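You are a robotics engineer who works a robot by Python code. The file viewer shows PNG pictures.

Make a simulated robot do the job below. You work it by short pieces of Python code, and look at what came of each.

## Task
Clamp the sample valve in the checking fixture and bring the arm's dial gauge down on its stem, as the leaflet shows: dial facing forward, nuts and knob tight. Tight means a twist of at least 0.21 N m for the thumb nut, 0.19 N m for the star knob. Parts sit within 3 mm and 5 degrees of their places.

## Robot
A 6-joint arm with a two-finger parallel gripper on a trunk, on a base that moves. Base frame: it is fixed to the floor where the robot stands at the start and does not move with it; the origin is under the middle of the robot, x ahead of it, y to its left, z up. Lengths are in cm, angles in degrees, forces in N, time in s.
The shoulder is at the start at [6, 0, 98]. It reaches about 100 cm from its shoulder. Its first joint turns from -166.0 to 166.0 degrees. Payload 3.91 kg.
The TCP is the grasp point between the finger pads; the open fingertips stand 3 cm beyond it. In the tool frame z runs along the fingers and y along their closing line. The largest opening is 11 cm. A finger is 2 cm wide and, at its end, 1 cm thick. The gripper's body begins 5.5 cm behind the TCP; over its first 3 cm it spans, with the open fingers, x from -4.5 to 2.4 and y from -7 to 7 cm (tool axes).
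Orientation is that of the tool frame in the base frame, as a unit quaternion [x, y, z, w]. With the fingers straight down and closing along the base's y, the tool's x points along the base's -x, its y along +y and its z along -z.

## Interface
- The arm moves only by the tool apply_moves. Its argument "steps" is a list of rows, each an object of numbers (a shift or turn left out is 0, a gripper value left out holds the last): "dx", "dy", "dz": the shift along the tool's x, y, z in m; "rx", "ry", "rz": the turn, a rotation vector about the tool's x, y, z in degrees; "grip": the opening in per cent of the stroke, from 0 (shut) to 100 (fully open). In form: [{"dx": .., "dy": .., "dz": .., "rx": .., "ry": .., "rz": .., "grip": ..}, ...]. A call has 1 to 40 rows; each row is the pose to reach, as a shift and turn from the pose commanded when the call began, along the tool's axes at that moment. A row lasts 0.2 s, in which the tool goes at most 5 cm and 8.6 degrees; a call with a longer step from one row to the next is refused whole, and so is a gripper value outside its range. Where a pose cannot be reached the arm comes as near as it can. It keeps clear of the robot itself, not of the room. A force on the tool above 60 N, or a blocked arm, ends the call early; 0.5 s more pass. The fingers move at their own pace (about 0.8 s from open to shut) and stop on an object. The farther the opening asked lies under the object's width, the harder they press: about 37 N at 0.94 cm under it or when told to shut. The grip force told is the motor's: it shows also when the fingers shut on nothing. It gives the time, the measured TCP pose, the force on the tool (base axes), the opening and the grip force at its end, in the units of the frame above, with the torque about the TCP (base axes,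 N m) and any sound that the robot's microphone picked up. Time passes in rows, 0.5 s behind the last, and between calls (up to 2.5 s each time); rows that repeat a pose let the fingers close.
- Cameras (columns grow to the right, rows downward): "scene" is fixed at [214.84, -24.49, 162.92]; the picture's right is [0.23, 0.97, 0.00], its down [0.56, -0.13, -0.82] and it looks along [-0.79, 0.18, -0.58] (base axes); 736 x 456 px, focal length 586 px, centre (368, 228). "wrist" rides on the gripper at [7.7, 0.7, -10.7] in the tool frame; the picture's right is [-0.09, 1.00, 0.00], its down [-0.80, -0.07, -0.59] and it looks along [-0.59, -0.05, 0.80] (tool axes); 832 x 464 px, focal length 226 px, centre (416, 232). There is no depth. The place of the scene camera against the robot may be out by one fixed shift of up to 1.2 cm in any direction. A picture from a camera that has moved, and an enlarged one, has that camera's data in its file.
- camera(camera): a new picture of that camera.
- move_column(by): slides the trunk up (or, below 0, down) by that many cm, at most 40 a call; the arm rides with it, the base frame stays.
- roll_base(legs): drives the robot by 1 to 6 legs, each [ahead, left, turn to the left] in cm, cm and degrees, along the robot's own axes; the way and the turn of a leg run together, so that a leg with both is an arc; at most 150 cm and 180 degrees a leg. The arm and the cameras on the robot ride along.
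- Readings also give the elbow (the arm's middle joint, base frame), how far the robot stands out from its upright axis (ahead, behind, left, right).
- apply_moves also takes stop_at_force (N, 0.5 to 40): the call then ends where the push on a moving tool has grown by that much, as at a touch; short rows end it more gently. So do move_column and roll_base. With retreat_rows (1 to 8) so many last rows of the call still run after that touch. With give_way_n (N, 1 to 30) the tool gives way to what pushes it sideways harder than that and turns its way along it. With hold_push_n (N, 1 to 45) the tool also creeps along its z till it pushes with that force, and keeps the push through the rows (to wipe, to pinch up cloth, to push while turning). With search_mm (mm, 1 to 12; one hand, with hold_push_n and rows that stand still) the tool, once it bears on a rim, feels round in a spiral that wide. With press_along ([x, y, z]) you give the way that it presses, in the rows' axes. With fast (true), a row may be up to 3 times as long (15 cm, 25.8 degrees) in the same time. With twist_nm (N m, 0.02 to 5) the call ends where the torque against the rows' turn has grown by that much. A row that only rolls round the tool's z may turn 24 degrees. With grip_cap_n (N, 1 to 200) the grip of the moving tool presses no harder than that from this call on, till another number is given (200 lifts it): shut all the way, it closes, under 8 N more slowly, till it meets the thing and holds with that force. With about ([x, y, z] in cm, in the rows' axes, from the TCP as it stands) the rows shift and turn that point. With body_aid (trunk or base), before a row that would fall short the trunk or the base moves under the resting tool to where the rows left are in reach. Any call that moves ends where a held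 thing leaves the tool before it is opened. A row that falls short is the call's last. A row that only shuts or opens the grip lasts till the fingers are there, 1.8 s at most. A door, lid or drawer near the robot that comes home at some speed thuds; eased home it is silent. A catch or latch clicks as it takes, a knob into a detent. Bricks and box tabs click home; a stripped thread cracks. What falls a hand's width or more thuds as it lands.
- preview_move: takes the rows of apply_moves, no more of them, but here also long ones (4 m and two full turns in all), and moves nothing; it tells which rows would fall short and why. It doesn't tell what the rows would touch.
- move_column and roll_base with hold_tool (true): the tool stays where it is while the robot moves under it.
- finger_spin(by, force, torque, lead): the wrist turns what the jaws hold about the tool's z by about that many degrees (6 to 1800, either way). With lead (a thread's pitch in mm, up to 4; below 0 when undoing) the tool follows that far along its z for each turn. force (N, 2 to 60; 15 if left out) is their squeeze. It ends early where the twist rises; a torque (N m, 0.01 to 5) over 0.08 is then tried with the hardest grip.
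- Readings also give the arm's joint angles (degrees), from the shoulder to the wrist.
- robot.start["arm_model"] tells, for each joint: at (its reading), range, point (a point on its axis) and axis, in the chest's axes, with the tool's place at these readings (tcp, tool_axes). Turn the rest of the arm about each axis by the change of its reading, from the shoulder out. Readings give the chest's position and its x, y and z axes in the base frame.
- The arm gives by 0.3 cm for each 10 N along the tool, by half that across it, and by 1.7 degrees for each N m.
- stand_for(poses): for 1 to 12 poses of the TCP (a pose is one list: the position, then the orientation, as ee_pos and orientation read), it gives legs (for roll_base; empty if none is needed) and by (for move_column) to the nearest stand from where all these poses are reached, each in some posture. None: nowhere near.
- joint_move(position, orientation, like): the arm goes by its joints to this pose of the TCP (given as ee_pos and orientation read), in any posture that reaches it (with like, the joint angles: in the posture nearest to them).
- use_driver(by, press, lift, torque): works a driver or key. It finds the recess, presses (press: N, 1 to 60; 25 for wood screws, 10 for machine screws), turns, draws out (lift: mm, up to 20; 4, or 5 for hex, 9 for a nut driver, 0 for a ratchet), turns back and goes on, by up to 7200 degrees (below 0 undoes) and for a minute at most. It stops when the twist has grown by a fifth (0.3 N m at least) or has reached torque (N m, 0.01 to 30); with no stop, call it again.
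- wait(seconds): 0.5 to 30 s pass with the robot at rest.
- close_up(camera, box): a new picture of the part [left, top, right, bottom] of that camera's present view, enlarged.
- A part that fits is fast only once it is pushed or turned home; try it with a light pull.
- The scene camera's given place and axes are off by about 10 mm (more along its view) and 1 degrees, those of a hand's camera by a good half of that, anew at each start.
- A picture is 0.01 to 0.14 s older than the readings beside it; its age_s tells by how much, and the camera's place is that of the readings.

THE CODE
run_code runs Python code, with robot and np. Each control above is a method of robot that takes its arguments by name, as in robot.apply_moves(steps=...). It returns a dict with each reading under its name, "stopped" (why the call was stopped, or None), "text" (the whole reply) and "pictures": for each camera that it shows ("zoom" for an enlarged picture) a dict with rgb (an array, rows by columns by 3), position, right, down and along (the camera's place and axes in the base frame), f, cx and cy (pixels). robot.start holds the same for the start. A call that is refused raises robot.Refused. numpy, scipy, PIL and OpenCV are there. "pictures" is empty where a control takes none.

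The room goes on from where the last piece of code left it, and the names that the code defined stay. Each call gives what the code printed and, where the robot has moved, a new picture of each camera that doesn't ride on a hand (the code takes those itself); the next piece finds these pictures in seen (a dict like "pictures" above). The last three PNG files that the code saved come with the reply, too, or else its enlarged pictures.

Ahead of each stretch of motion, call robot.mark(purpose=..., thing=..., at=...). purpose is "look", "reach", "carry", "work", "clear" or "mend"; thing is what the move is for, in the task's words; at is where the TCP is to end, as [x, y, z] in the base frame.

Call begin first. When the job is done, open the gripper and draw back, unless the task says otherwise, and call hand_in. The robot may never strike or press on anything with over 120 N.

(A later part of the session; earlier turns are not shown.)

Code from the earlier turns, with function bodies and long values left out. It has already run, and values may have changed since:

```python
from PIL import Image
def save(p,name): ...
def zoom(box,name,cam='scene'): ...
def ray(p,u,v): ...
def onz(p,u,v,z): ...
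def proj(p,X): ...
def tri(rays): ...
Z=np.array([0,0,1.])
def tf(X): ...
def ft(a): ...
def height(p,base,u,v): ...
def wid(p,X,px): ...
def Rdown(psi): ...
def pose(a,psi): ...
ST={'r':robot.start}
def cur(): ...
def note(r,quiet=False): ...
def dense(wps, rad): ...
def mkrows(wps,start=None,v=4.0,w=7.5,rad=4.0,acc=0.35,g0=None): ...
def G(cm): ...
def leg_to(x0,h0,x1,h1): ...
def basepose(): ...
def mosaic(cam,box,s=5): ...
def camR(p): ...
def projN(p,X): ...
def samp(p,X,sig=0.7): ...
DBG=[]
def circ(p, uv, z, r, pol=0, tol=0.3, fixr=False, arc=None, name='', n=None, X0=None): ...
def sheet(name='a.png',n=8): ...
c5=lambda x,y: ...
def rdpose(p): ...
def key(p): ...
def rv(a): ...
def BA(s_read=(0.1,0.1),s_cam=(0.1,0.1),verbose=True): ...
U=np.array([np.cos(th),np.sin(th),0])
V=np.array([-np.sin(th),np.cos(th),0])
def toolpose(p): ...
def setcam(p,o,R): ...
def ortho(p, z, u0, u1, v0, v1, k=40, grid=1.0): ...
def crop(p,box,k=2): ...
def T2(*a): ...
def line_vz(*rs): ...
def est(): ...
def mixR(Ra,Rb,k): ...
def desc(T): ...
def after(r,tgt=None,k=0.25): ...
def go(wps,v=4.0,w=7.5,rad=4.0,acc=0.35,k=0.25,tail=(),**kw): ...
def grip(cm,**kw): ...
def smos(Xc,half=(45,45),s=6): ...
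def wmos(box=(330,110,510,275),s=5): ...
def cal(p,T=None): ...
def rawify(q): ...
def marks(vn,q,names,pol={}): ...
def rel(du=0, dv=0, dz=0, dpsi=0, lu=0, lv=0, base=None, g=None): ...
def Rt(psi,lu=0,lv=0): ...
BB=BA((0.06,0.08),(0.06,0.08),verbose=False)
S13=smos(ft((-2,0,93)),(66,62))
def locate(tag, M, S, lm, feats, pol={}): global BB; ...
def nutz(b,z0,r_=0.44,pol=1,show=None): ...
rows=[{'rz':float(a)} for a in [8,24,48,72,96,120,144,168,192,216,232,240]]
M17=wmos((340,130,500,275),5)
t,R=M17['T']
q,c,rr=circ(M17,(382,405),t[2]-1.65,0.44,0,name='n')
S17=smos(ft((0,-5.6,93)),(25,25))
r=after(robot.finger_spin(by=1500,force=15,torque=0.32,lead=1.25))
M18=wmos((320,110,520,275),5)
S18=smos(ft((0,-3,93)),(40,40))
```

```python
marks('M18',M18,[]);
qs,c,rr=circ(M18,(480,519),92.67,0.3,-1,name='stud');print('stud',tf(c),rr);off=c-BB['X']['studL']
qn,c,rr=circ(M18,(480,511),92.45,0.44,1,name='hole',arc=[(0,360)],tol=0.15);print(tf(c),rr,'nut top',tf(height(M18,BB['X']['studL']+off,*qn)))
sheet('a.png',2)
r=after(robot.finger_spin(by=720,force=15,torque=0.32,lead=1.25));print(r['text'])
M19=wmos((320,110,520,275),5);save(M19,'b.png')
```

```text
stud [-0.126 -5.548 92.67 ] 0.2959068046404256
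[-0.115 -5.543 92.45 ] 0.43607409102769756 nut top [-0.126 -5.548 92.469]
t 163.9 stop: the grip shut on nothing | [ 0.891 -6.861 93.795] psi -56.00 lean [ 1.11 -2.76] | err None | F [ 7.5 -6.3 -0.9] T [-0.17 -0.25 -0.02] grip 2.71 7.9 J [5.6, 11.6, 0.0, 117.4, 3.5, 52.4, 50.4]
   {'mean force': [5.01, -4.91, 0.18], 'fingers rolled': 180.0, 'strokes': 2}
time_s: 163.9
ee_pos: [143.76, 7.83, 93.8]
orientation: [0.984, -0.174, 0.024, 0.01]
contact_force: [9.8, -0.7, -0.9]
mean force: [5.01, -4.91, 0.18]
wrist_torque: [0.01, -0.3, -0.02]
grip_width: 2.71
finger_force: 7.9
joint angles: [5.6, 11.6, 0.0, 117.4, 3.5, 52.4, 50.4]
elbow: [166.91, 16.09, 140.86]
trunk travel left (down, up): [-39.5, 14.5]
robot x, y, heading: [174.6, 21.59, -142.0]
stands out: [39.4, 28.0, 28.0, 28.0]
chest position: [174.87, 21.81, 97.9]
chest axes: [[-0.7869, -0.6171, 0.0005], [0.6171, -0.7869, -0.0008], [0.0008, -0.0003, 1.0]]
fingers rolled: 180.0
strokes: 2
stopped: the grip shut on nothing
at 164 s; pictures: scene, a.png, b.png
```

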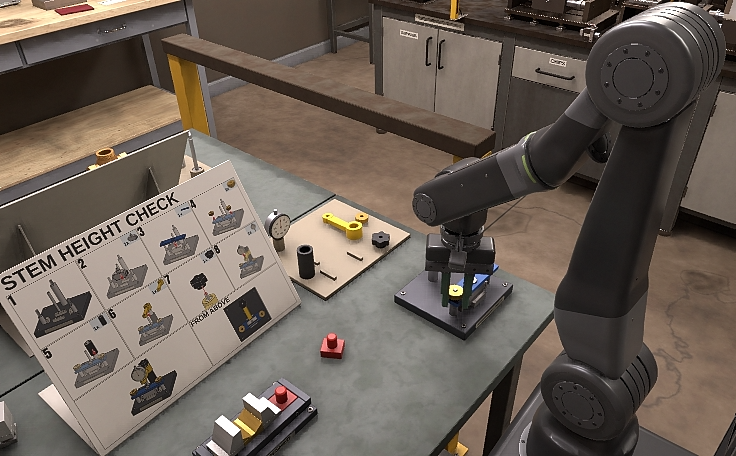

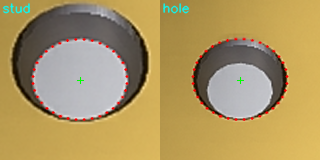

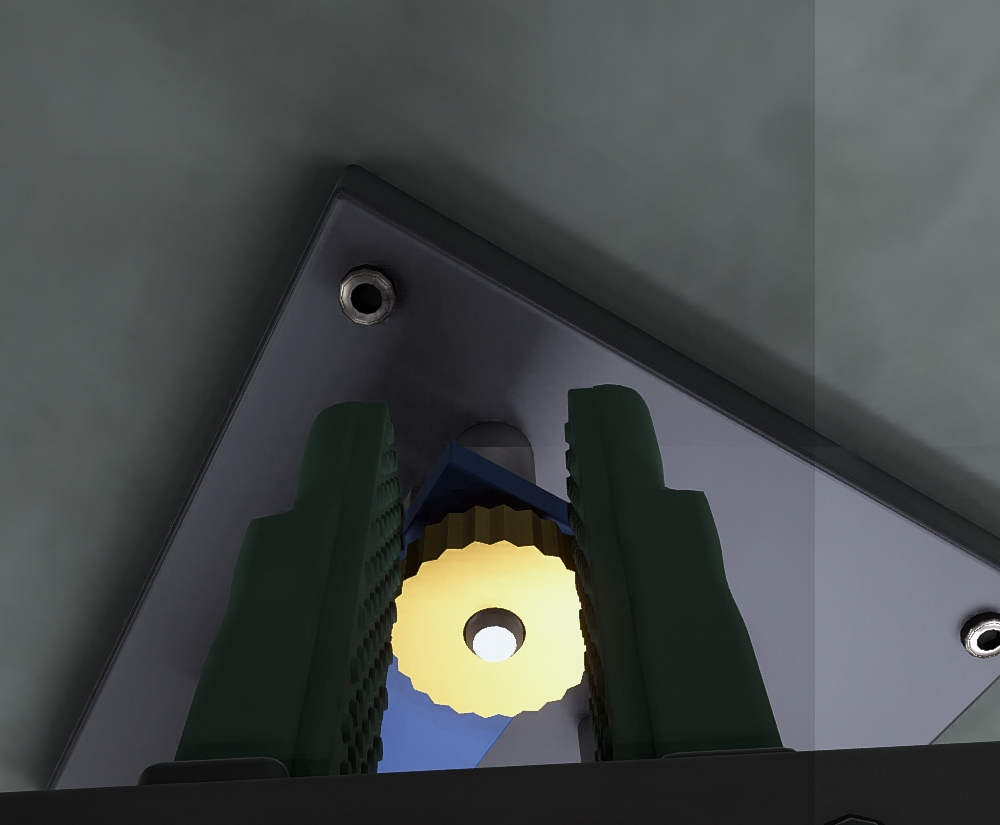

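```python
S19=smos(ft((0,-3,92)),(45,40));save(crop(S19,(0,0,540,480),2),'a.png')
t,R=M19['T']
qs,c,rr=circ(M19,(494,643),92.67,0.3,-1,name='stud');print('stud',tf(c),rr);off=c-BB['X']['studL']
qn,c,rr=circ(M19,(494,633),92.42,0.44,1,name='hole',tol=0.15);print(tf(c),rr,'nut top',tf(height(M19,BB['X']['studL']+off,*qn)))
sheet('b.png',2)
for sx in(1,-1):
    for sy in(1,-1): print(sx,sy,tf(t+R@np.array([sx,sy*1.36,3])))
```

```text
stud [ 0.001 -5.564 92.67 ] 0.2973232611721473
[ 0.001 -5.565 92.42 ] 0.43456644859760524 nut top [ 0.001 -5.564 92.418]
1 1 [ 0.527 -8.731 90.91 ]
1 -1 [ 2.781 -7.208 90.888]
-1 1 [-0.591 -7.076 90.803]
-1 -1 [ 1.663 -5.554 90.781]
at 164 s; pictures: a.png, b.png
```

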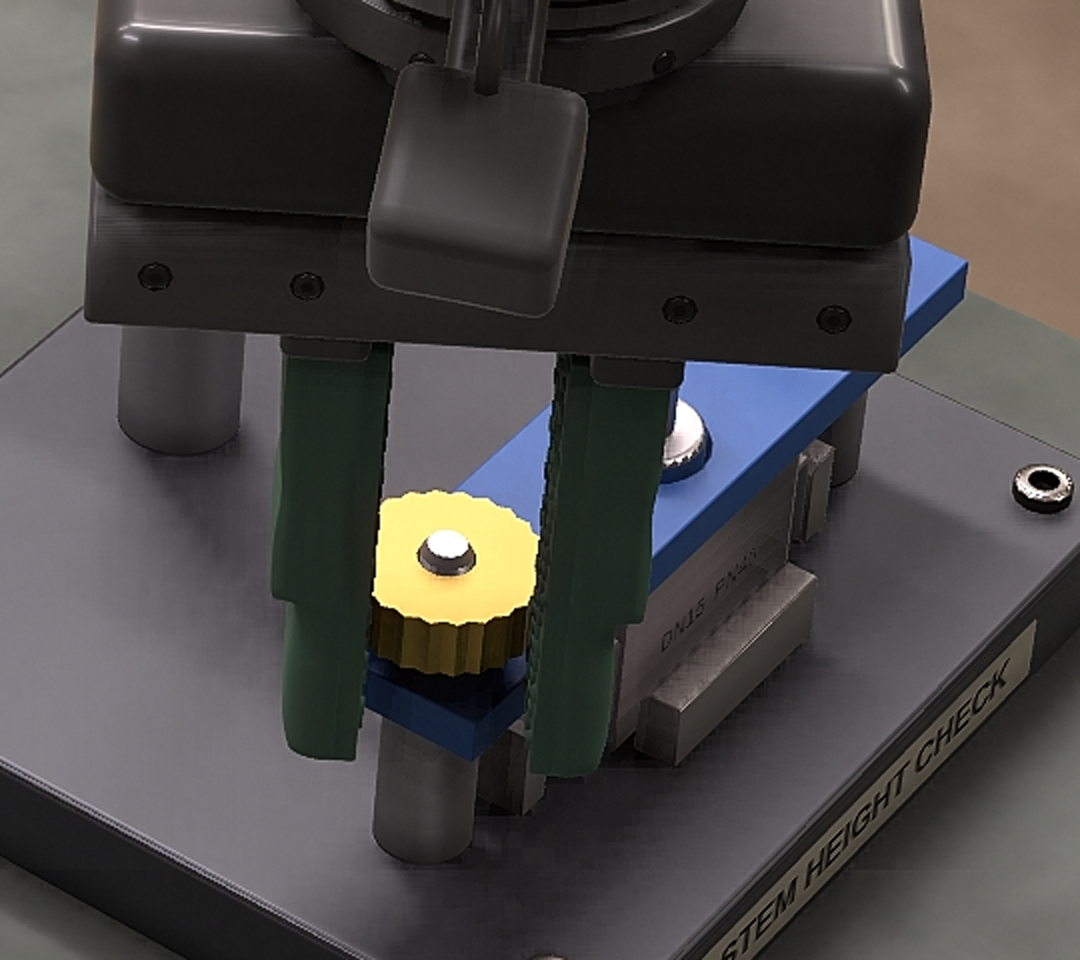

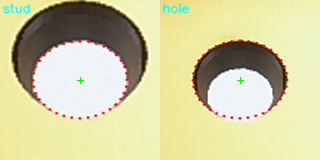

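```python
robot.mark(purpose='mend',thing='thumb nut',at=[float(x) for x in ft((0,-5.6,94.45))])
r=after(robot.apply_moves(steps=[{'dz':-0.002,'grip':G(4.6)},{'dz':-0.004},{'dz':-0.0055}]))
```

```text
t 165.2 stop: None | [ 0.483 -6.589 94.363] psi -55.95 lean [ 0.55 -2.56] | err None | F [ 0.2 -0.4  0.2] T [-0.01  0.01 -0.01] grip 4.58 0.1 J [5.7, 10.9, 0.0, 116.8, 3.1, 53.1, 50.5]
   {"joints allow a turn about the tool's z of": [120.0, -220.0]}
at 165 s; pictures: scene
```

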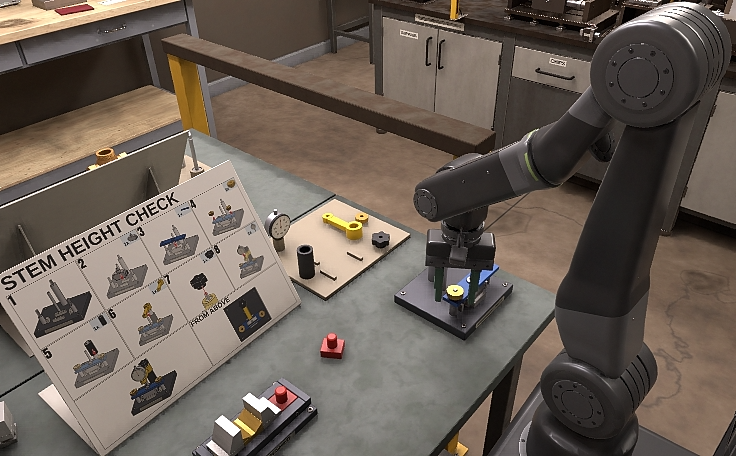

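```python
go([(ft((0,-5.59,94.45)),Rt(-40),None),(ft((0,-5.59,94.45)),Rt(80),None)],v=0.6,w=8.3,rad=0.1,k=0.3)
M20=wmos((320,110,520,275),5);save(M20,'a.png')
def studoff(M,X0,pol=-1,r_=0.3):
    q=proj(M,X0)
    for tl in (0.6,0.3): q,c,rr=circ(M,q,X0[2],r_,pol,tol=tl,name='stud')
    DBG.pop(-2);d=tf(X0)-tf(c);print('hand true ~',tf(M['T'][0])+d,'stud minus hand',(tf(c)-tf(M['T'][0]))[:2],'r %.2f'%rr);return q,c
q,c=studoff(M20,BB['X']['studL']);sheet('b.png',2)
```

```text
t 169.6 stop: None | [ 0.068 -5.442 94.609] psi 79.67 lean [0.03 0.1 ] | err [0.068 0.148 0.159] | F [ 0.2 -0.  -0.4] T [-0.02  0.    0.01] grip 4.58 0.1 J [5.8, 11.2, 0.0, 116.7, -0.2, 52.1, -83.3]
   {"joints allow a turn about the tool's z of": [250.0, -90.0]}
hand true ~ [ 0.05  -5.473 94.609] stud minus hand [-0.058 -0.117] r 0.30
at 170 s; pictures: scene, a.png, b.png
```

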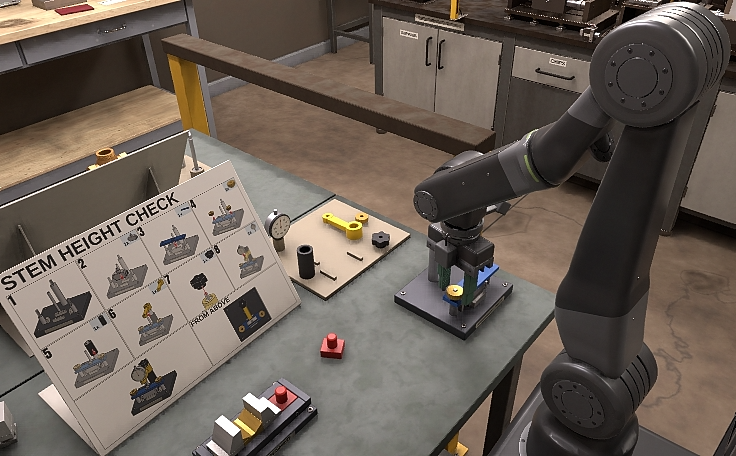

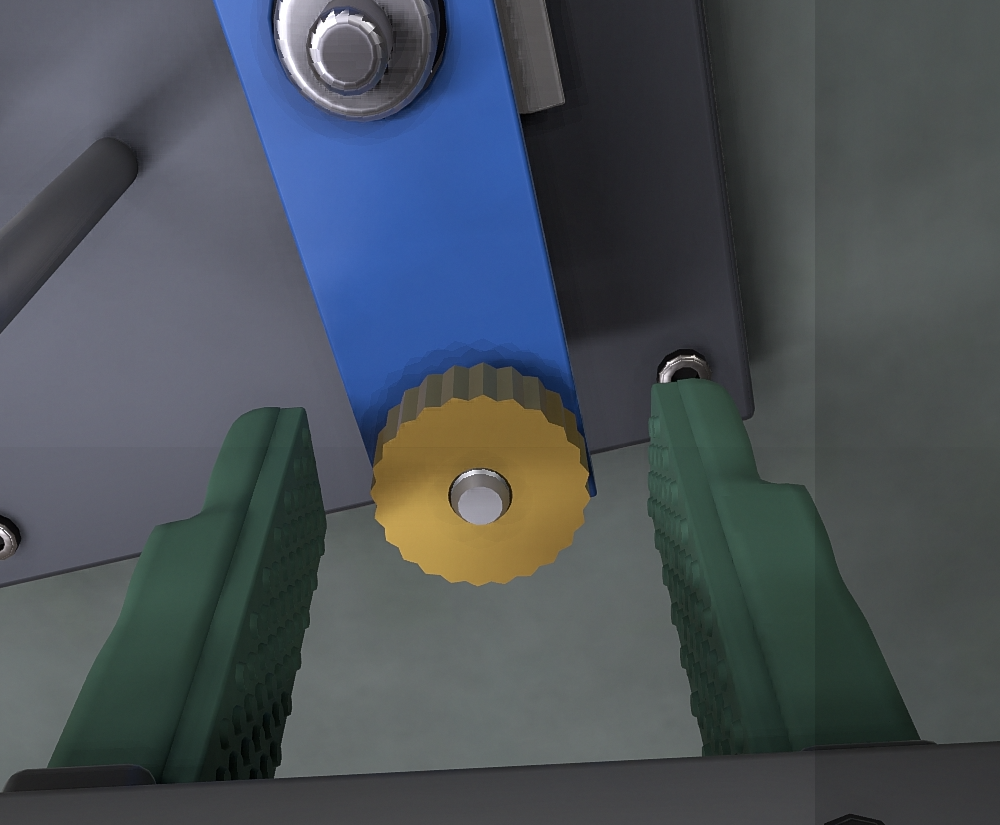

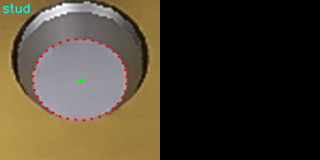

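```python
robot.mark(purpose='work',thing='thumb nut',at=[float(x) for x in ft((0,-5.6,94.4))])
go([rel(-0.05,-0.1,-0.15)],tail=[0],grip_cap_n=20,k=0)
def turn(deg,step,tw,lead=0.125,**kw):
    n=int(np.ceil(deg/step));an=np.linspace(0,deg,n+1)[1:]
    rows=[{'rz':float(a),'dz':float(a/360*lead/100)} for a in an]
    j0=ST['r']['joint angles'][6]
    r=after(robot.apply_moves(steps=rows,twist_nm=tw,**kw));print('turned',r['joint angles'][6]-j0,'mean force' in r and r['mean force'],[l for l in r['text'].split('\n') if 'sound' in l or 'heard' in l]);return r
r=turn(236,6,0.3)
```

```text
t 170.9 stop: None | [-0.018 -5.622 94.457] psi 79.65 lean [0.06 0.11] | err [0.012 0.024 0.109] | F [-0.9 -3.2 -0.2] T [-0.04 -0.06  0.01] grip 2.89 17.7 J [5.6, 11.4, 0.0, 116.8, -0.1, 51.9, -83.1]
   {"joints allow a turn about the tool's z of": [250.0, -90.0]}
t 180.5 stop: stopped in row 33: the torque grew by the amount asked; the commanded pose is now the measured one | [-0.03  -5.705 94.371] psi -109.97 lean [-0.18  0.08] | err None | F [ 0.4 -0.9  0.6] T [-0.01  0.01 -0.13] grip 2.86 18.3 J [5.6, 11.4, 0.0, 116.9, -0.1, 51.5, 106.5]
   {"joints allow a turn about the tool's z of": [60.0, -270.0], 'stopped in row 33': 'the torque grew by the amount asked; the commanded pose is now the measured one'}
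turned 189.6 False []
at 181 s; pictures: scene
```

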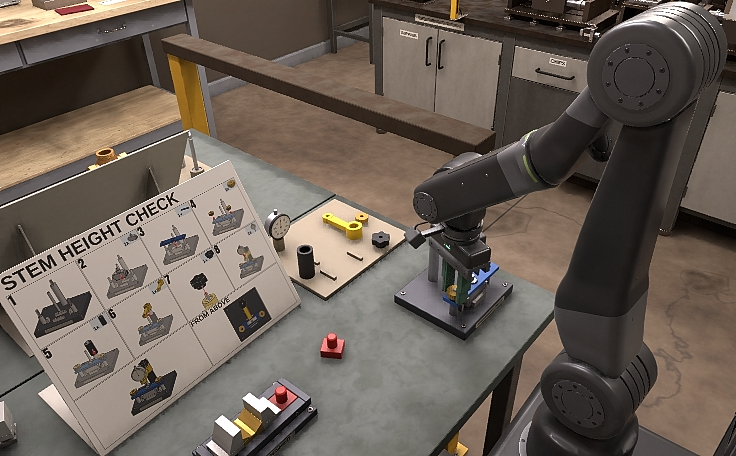

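```python
j0=ST['r']['joint angles'][6]
r=after(robot.apply_moves(steps=[{'rz':1.0},{'rz':2.0}]));print(r['joint angles'][6]-j0,r['wrist_torque'])
```

```text
t 181.2 stop: None | [-0.042 -5.727 94.334] psi -110.69 lean [-0.19  0.07] | err None | F [ 0.5 -0.3  0.9] T [ 0.02 -0.02  0.29] grip 2.86 18.3 J [5.6, 11.4, 0.0, 116.9, -0.1, 51.5, 107.4]
   {"joints allow a turn about the tool's z of": [60.0, -280.0]}
0.9000000000000057 [0.03, 0.0, 0.29]
at 181 s; pictures: scene
```

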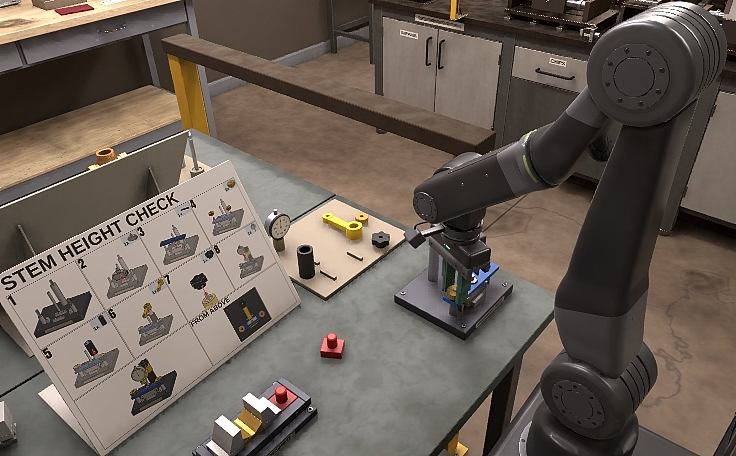

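```python
robot.mark(purpose='clear',thing='thumb nut',at=[float(x) for x in ft((0,-5.6,101))])
grip(4.2,grip_cap_n=200)
N1=BB['X']['nut1'].copy();print(tf(N1))
robot.mark(purpose='reach',thing='thumb nut',at=[float(x) for x in N1+Z*2.0])
p0,R0=ST['cmd']
go([(p0+Z*4,R0,None),(ft((-1,-5.3,103)),Rt(-100),None),(ft((-33.2,7.15,102.5)),Rt(0),G(3.9)),(N1+Z*5.0,Rt(0),None)],rad=[1,3,5],v=4,acc=0.25)
M21=wmos((320,60,520,275),4);save(M21,'a.png')
S21=smos(ft((0,-3,92)),(45,40));save(crop(S21,(0,0,540,480),2),'b.png')
q,c=studoff(M21,N1,1,0.44);sheet('c.png',2)
```

```text
t 181.9 stop: None | [ 0.029 -5.688 94.245] psi -111.25 lean [-0.45  0.38] | err [ 0.071  0.039 -0.089] | F [-0.6  0.6 -0.5] T [-0.    0.03  0.  ] grip 4.26 0.1 J [5.2, 11.2, 0.0, 117.3, -0.5, 51.0, 108.5]
   {'mean force': [-0.61, 0.38, 0.16], "joints allow a turn about the tool's z of": [60.0, -280.0]}
[-33.25    7.166  87.328]
t 187.3 stop: None | [-32.994   7.675  92.435] psi -0.74 lean [-0.16  0.28] | err [0.256 0.509 0.107] | F [ 0.9 -0.1 -0.4] T [ 0.01 -0.01  0.02] grip 3.88 0.1 J [15.6, 52.9, 0.0, 53.4, -0.3, 73.4, -12.5]
   {"joints allow a turn about the tool's z of": [180.0, -160.0]}
hand true ~ [-33.058   7.585  92.435] stud minus hand [-0.192 -0.419] r 0.44
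at 187 s; pictures: scene, a.png, b.png, c.png
```

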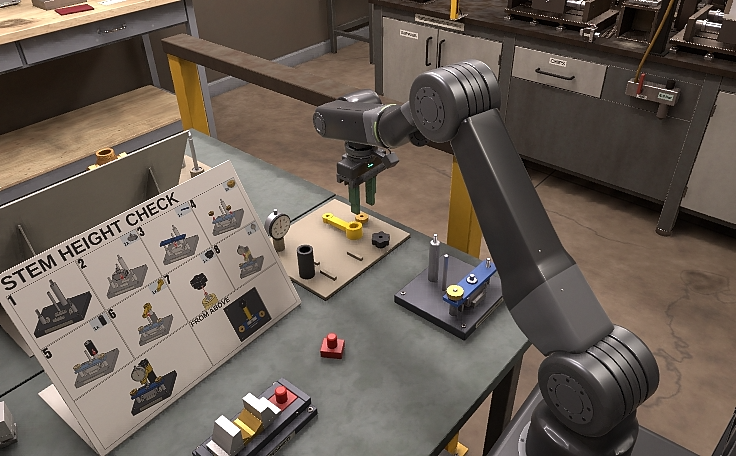

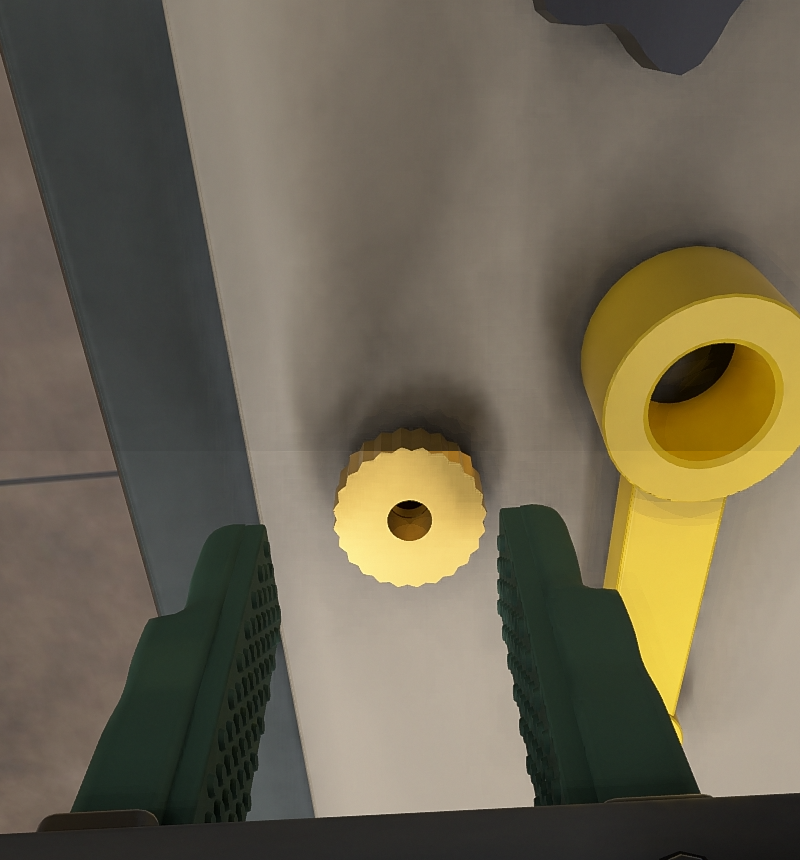

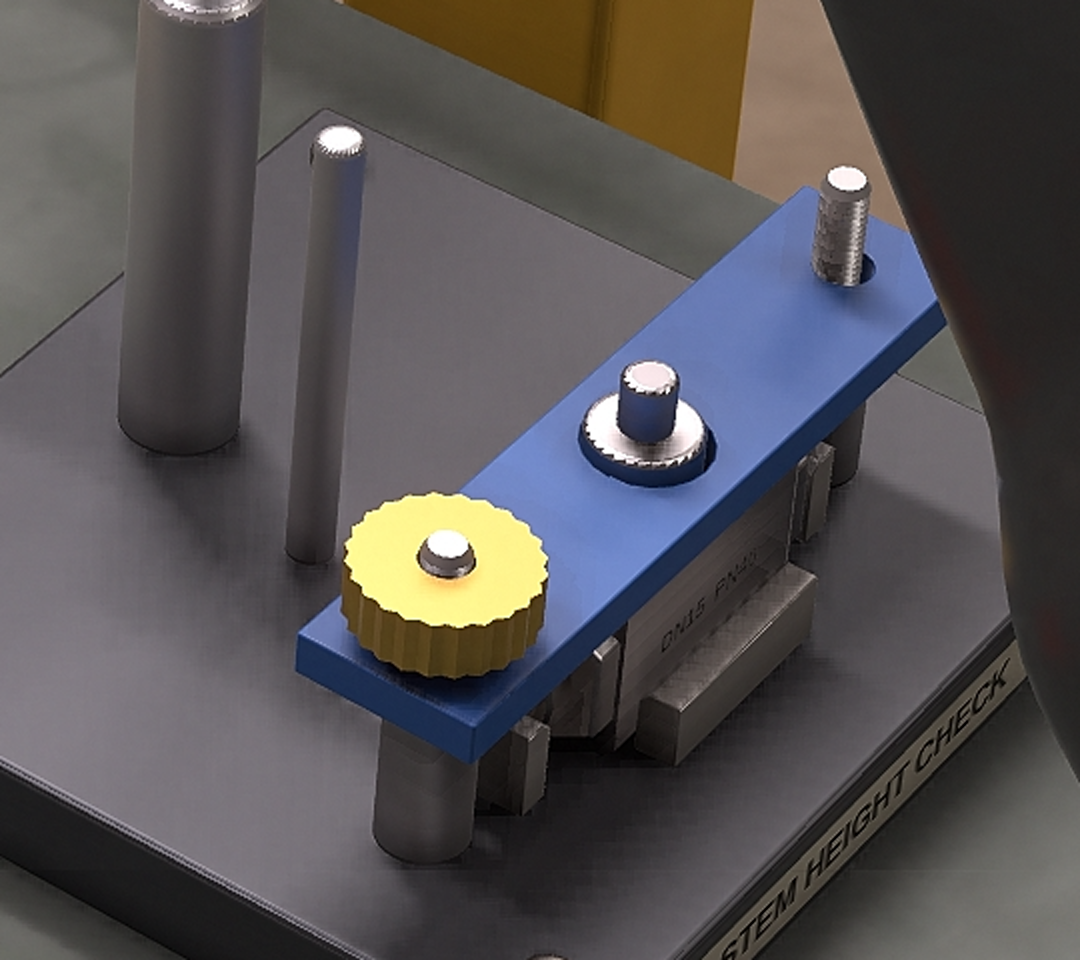

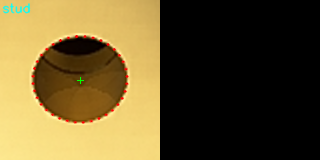

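```python
c21=crop(S21,(0,0,540,480),2)
for n,q_ in [('BL',(297,635)),('FL',(473,727)),('BR',(810,186))]: print(n,tf(onz(c21,*q_,90.87)))
c13=cal(S13)
for n,q_ in [('BL',(274,550)),('FL',(363,597)),('FR',(610,366))]: print('before',n,tf(onz(c13,*q_,90.87)))
ST['cmd']=est()
go([rel(-0.19,-0.42,-1.2,0.7,0.1,-0.25),rel(-0.19,-0.42,-3.0,0.7,0.1,-0.25)],rad=0.5,v=1.3,tail=[G(1.8)])
M22=wmos((340,130,500,275),5);save(M22,'a.png')
q,c,rr=circ(M22,proj(M22,N1),N1[2],0.43,0,name='n');t,R=M22['T'];print('nut in tool',R.T@(c-t),rr);sheet('b.png',2)
```

```text
BL [-1.638 -6.928 90.87 ]
FL [ 1.484 -6.943 90.87 ]
BR [-1.426  7.145 90.87 ]
before BL [-1.688 -6.883 90.87 ]
before FL [ 1.483 -6.916 90.87 ]
before FR [ 1.544  7.01  90.87 ]
t 189.2 stop: None | [-33.149   7.029  89.558] psi 0.28 lean [ 0.11 -0.19] | err [ 0.035 -0.226  0.123] | F [ 1.1  0.3 -0.7] T [ 0.01 -0.04 -0.01] grip 2.8 36.6 J [15.3, 54.8, 0.0, 54.6, 0.2, 70.6, -13.5]
   {"joints allow a turn about the tool's z of": [180.0, -160.0]}
nut in tool [-0.114 -0.003  2.23 ] 0.43775733671182965
at 189 s; pictures: scene, a.png, b.png
```

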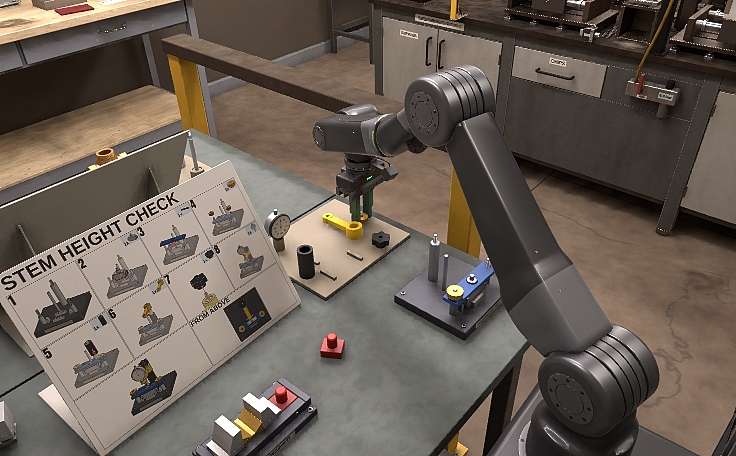

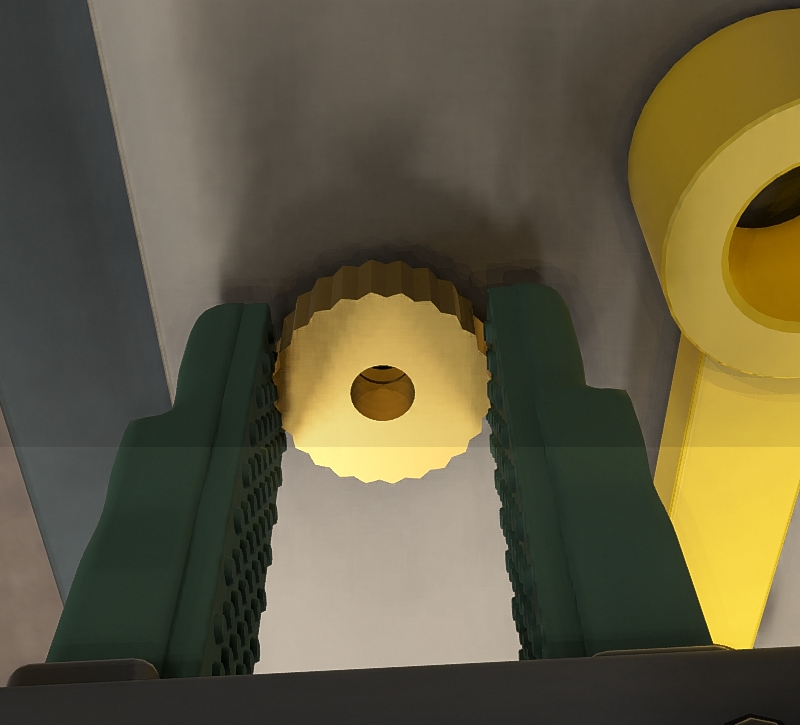

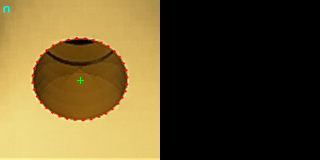

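```python
SR_=BB['X']['studR'].copy()
robot.mark(purpose='carry',thing='thumb nut',at=[float(x) for x in SR_+Z*2.5])
ST['cmd']=(0.5*(ST['cmd'][0]+est()[0]),mixR(ST['cmd'][1],est()[1],0.5))
p0,R0=ST['cmd'];Ph=SR_+Rt(138)[:,0]*0.1
go([(p0+Z*9,R0,None),(ft((-24,5.7,103)),Rt(30),None),(Ph+Z*10,Rt(132),None),(Ph+Z*4.3,Rt(138),None)],rad=[5,5,3.5],v=3.6,w=8.2,acc=0.25)
M23=wmos((290,20,560,275),5);Image.fromarray(M23['rgb']).resize((900,850)).save('a.png')
S23=smos(ft((-1,2,94)),(55,55));save(S23,'b.png')
```

```text
t 194.6 stop: None | [-0.171  5.745 96.984] psi 137.57 lean [0.12 0.1 ] | err [-0.09   0.07   0.009] | F [ 0.1  0.1 -0.4] T [-0.01 -0.01  0.  ] grip 2.83 37.5 J [25.8, 14.7, 0.0, 107.4, -0.1, 58.0, -161.1]
   {"joints allow a turn about the tool's z of": [330.0, -10.0]}
at 195 s; pictures: scene, a.png, b.png
```

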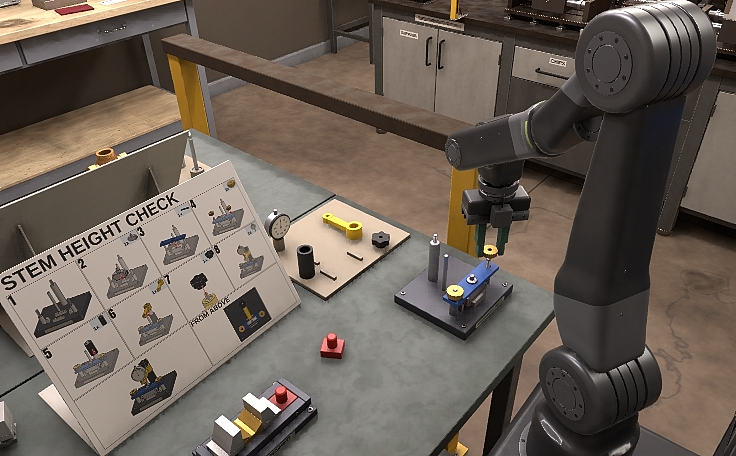

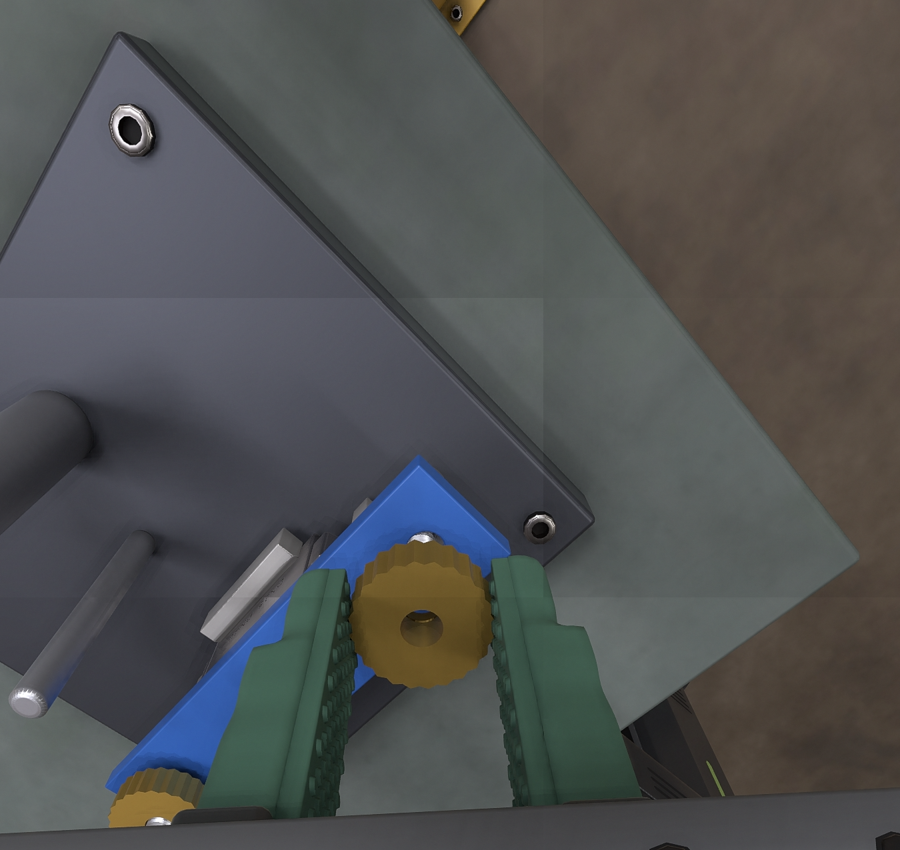

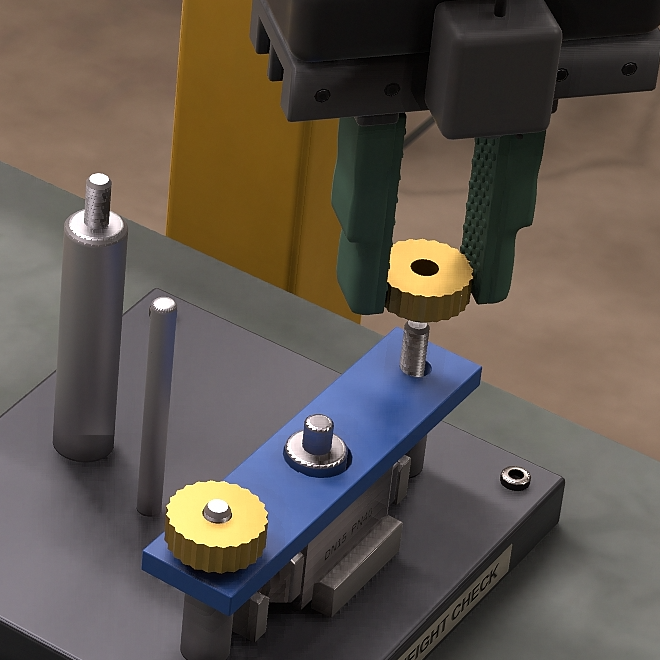

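```python
locate('23',M23,S23,['sFR','sBR'],{'nut':(ft((-0.09,5.67,94.78)),0.44,1,1)})
print(tf(BB['X']['studR']))
t,R=cal(M23)['T'];print('in tool',R.T@(BB['X']['nut23']-t))
save(crop(S23,(330,190,530,390),4),'a.png')
```

```text
sFR off [-0.075  0.044] r 0.255
sBR off [-0.098  0.027] r 0.254
cost 54.24215254753194 he [ 0.029 -0.073 -0.453  0.227  0.036 -0.803] +- [0.023 0.013 0.103 0.038 0.048 0.047] 
 scene [ 0.221  0.825 -1.417 -0.981  0.355 -0.371] fg [-0.044  0.061  0.005] fs [ 0. -0.]
tool [-0.105  5.711 96.961] psi 137.54 lean [0.14 0.1 ] cmd [-0.104  5.693 96.977] psi 137.89 lean [0.03 0.03]
nut [-0.05   5.668 94.804]
[('M23', 'sFR', array([-0.2,  0.1])), ('M23', 'sBR', array([ 0.2, -0. ])), ('M23', 'nut23', array([0., 0.])), ('S23', 'nut23', array([-0.,  0.]))]
[-0.016  5.608 92.665]
in tool [-0.069 -0.     2.157]
at 195 s; pictures: c.png, a.png
```

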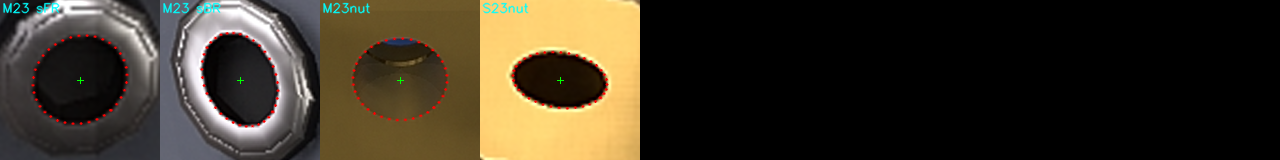

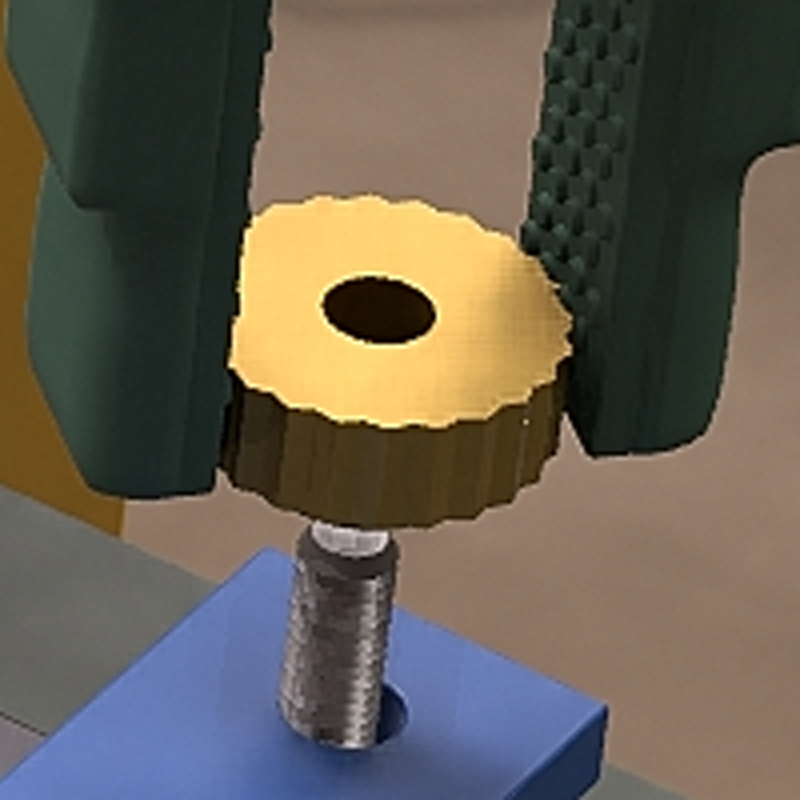

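```python
r=go([rel(0.035,-0.055,-0.25),rel(0.035,-0.055,-2.2)],v=0.3,rad=0.1,stop_at_force=5)
nutz((0,5.6),est()[0][2]-2.15,show='a.png')
```

```text
t 197.1 stop: stopped in row 10: the force on the tool changed by as much as was asked; the commanded pose now lies on the row's line, as far along as the tool got | [-0.103  5.739 94.963] psi 137.92 lean [ 0.24 -0.03] | err [-0.034  0.101  0.186] | F [-1.4  0.4 -1.3] T [ 0.01  0.02 -0.03] grip 2.83 37.2 J [25.7, 16.6, 0.0, 109.1, -0.1, 54.5, -161.5]
   {"joints allow a turn about the tool's z of": [330.0, -10.0], 'stopped in row 10': "the force on the tool changed by as much as was asked; the commanded pose now lies on the row's line, as far along as the tool got"}
top [-0.017  5.591 92.872] r 0.43
at 197 s; pictures: scene, a.png
```

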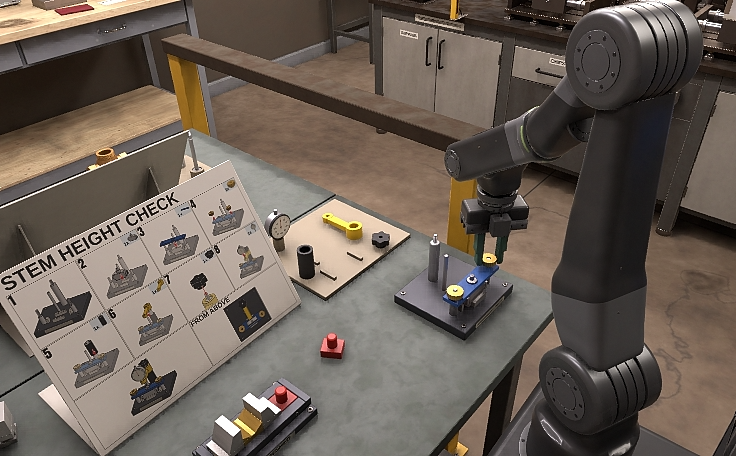

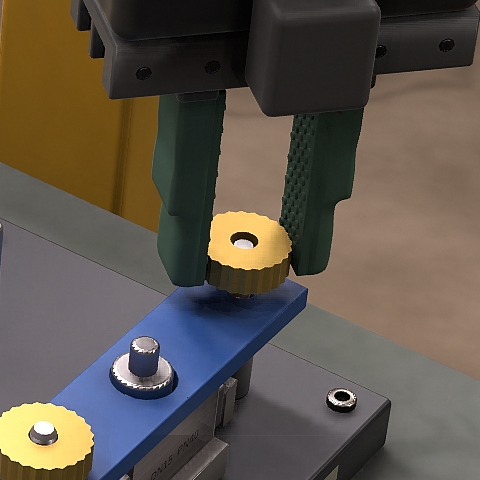

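```python
robot.mark(purpose='work',thing='thumb nut',at=[float(x) for x in ft((0,5.6,94.45))])
def ramp(deg,step=24,acc=8):
    n=1
    while True:
        st=np.minimum(step,np.minimum(acc*(np.arange(n)+1),acc*(n-np.arange(n))))
        if st.sum()>=abs(deg): break
        n+=1
    return np.cumsum(st)/st.sum()*deg
TOT=0
j0=ST['r']['joint angles'][6]
r=after(robot.apply_moves(steps=[{'rz':float(a)} for a in ramp(320,23.5)],hold_push_n=4,twist_nm=0.15,about=[-0.08,0,0]));TOT+=r['joint angles'][6]-j0;print(TOT)
M24=wmos((340,130,500,275),5);save(M24,'a.png')
q,c=studoff(M24,BB['X']['studR']);sheet('b.png',2)
```

```text
t 201.0 stop: None | [-0.077  5.611 94.962] psi 177.95 lean [-0.01  0.1 ] | err None | F [ 0.1 -1.3  2.2] T [0. 0. 0.] grip 2.83 37.2 J [25.7, 16.7, 0.0, 109.2, -0.1, 54.1, 158.6]
   {"joints allow a turn about the tool's z of": [10.0, -330.0]}
320.1
hand true ~ [-0.096  5.61  94.962] stud minus hand [ 0.08  -0.002] r 0.30
at 201 s; pictures: scene, a.png, b.png
```

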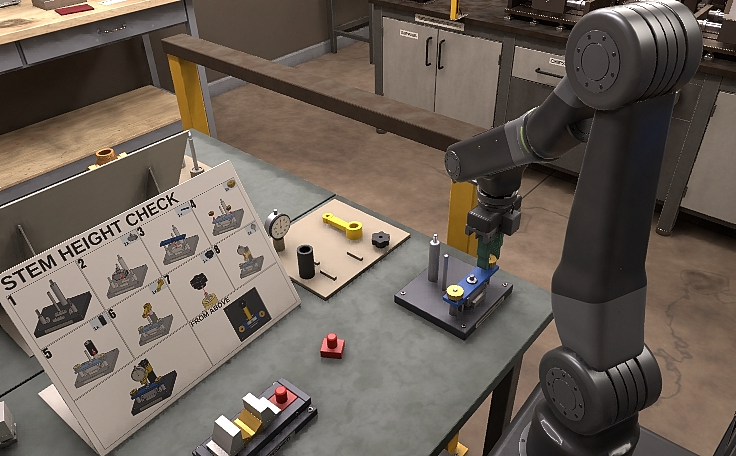

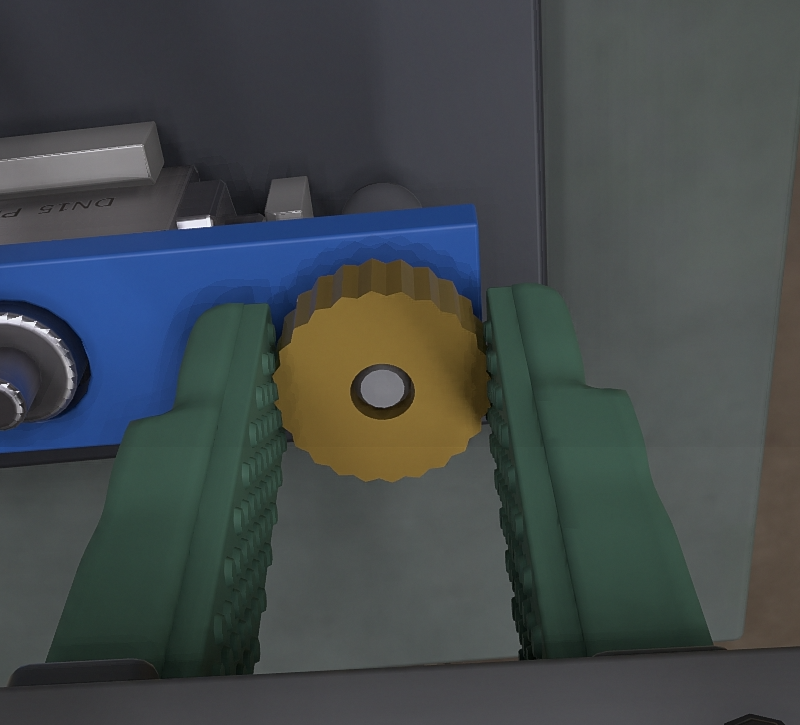

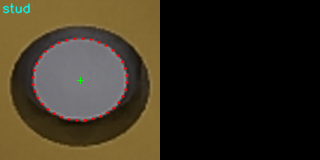

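```python
def regrip(back=320,op=3.9,shift=(0,0,0),cap=20):
    p0,R0=ST['cmd'];d=R0.T@(shift[0]*U+shift[1]*V+shift[2]*Z)/100
    base=dict(dx=float(d[0]),dy=float(d[1]),dz=float(d[2]))
    rows=[{'grip':G(op)}]
    an=ramp(-back,23.5)
    if np.any(shift): rows.append(dict(base,rz=float(an[0])));an=an[1:]
    rows+=[dict(base,rz=float(a)) for a in an]
    rows.append(dict(rows[-1],grip=0.0))
    return after(robot.apply_moves(steps=rows,grip_cap_n=cap))
def stroke(deg=320,tw=0.15,lead=0.125):
    global TOT
    j0=ST['r']['joint angles'][6];an=ramp(deg,23.5)
    try: r=robot.apply_moves(steps=[{'rz':float(a),'dz':float(a/360*lead/100)} for a in an],twist_nm=tw)
    except robot.Refused as e:
        print('refused',e);r=robot.apply_moves(steps=[{'rz':float(a)} for a in an],twist_nm=tw,hold_push_n=2)
    after(r);TOT+=r['joint angles'][6]-j0;print('total',TOT);return r
regrip(shift=(0.08,0.01,-0.2))
r=stroke()
M25=wmos((340,130,500,275),5);save(M25,'a.png')
q,c=studoff(M25,BB['X']['studR'])
def nuttop(M,X0,z0):
    qs,c=studoff(M,X0);qn=proj(M,np.r_[c[:2],z0])
    qn,c2,rr=circ(M,qn,z0,0.437,1,name='hole',tol=0.12);h=height(M,c,*qn)[2];print('nut top %.3f r %.3f'%(h,rr));return h
DBG.clear();nuttop(M25,BB['X']['studR'],92.65);sheet('b.png',2)
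```

```text
t 206.3 stop: None | [ 0.044  5.652 94.643] psi 137.83 lean [-0.27 -0.17] | err None | F [ 1.  -1.5  1.6] T [-0.03 -0.04 -0.04] grip 2.94 17.4 J [25.9, 16.8, 0.0, 109.5, 0.3, 53.4, -161.8]
   {"joints allow a turn about the tool's z of": [330.0, -10.0]}
t 210.1 stop: None | [-0.015  5.607 94.575] psi 177.89 lean [0.08 0.1 ] | err None | F [2.1 0.9 1.2] T [ 0.   -0.03  0.01] grip 2.94 17.5 J [25.7, 17.1, 0.0, 109.6, -0.1, 53.4, 158.7]
   {"joints allow a turn about the tool's z of": [10.0, -330.0]}
total 640.6
hand true ~ [-0.023  5.606 94.575] stud minus hand [0.007 0.002] r 0.30
hand true ~ [-0.023  5.606 94.575] stud minus hand [0.007 0.002] r 0.30
nut top 92.639 r 0.437
at 210 s; pictures: scene, a.png, b.png
```

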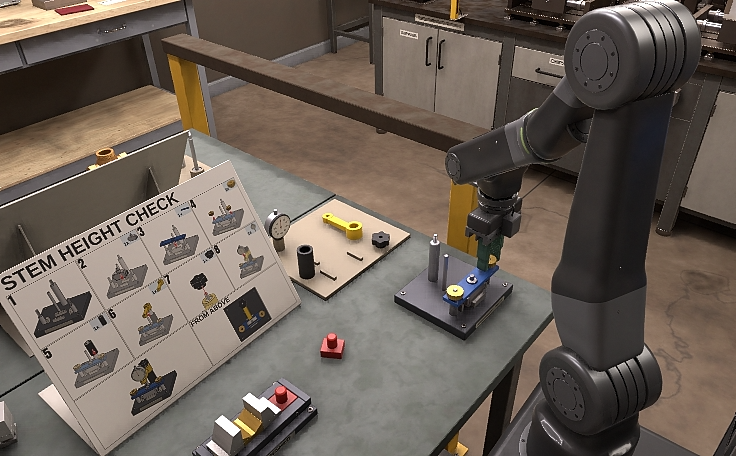

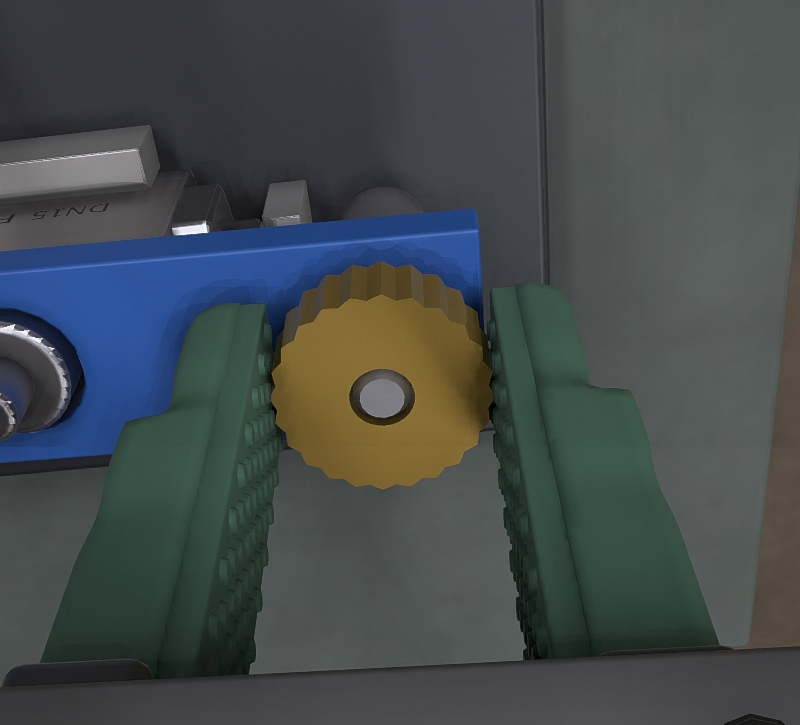

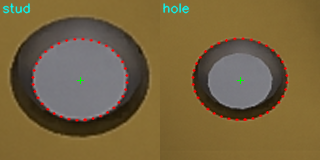

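```python
regrip(shift=(0.02,0.0,0.06));r=stroke()
if not r['stopped']:
    regrip(shift=(0,0,0.05));r=stroke()
M26=wmos((340,130,500,275),5);save(M26,'a.png')
nuttop(M26,BB['X']['studR'],92.42);sheet('b.png',2)
```

```text
t 215.4 stop: None | [ 0.006  5.638 94.56 ] psi 137.91 lean [ 0.01 -0.08] | err None | F [-0.6  0.7  0.7] T [-0.09  0.09  0.01] grip 2.93 17.7 J [25.7, 17.0, 0.0, 109.5, 0.0, 53.6, -161.4]
   {"joints allow a turn about the tool's z of": [330.0, -10.0]}
t 218.9 stop: None | [ 0.027  5.694 94.476] psi 178.04 lean [-0.01 -0.14] | err None | F [ 0.9 -0.3  0.9] T [-0.02  0.05  0.06] grip 2.93 17.2 J [25.9, 17.2, 0.0, 109.6, 0.1, 53.3, 158.2]
   {"joints allow a turn about the tool's z of": [10.0, -330.0]}
total 960.2
t 224.2 stop: None | [ 0.042  5.612 94.559] psi 138.01 lean [-0.04  0.13] | err None | F [ 1.7 -1.1  1.2] T [-0.1  -0.07  0.03] grip 2.85 17.8 J [25.7, 16.9, 0.0, 109.8, 0.0, 53.1, -161.5]
   {"joints allow a turn about the tool's z of": [330.0, -10.0]}
t 227.9 stop: None | [ 0.155  5.59  94.306] psi 177.75 lean [ 0.12 -0.01] | err None | F [ 1.  -2.2 -0.7] T [-0.    0.01  0.07] grip 2.85 17.9 J [25.8, 17.2, 0.0, 109.7, 0.0, 53.2, 158.5]
   {"joints allow a turn about the tool's z of": [10.0, -330.0]}
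total 1280.2
hand true ~ [ 0.097  5.602 94.306] stud minus hand [-0.113  0.007] r 0.29
nut top 92.428 r 0.435
at 228 s; pictures: scene, a.png, b.png
```

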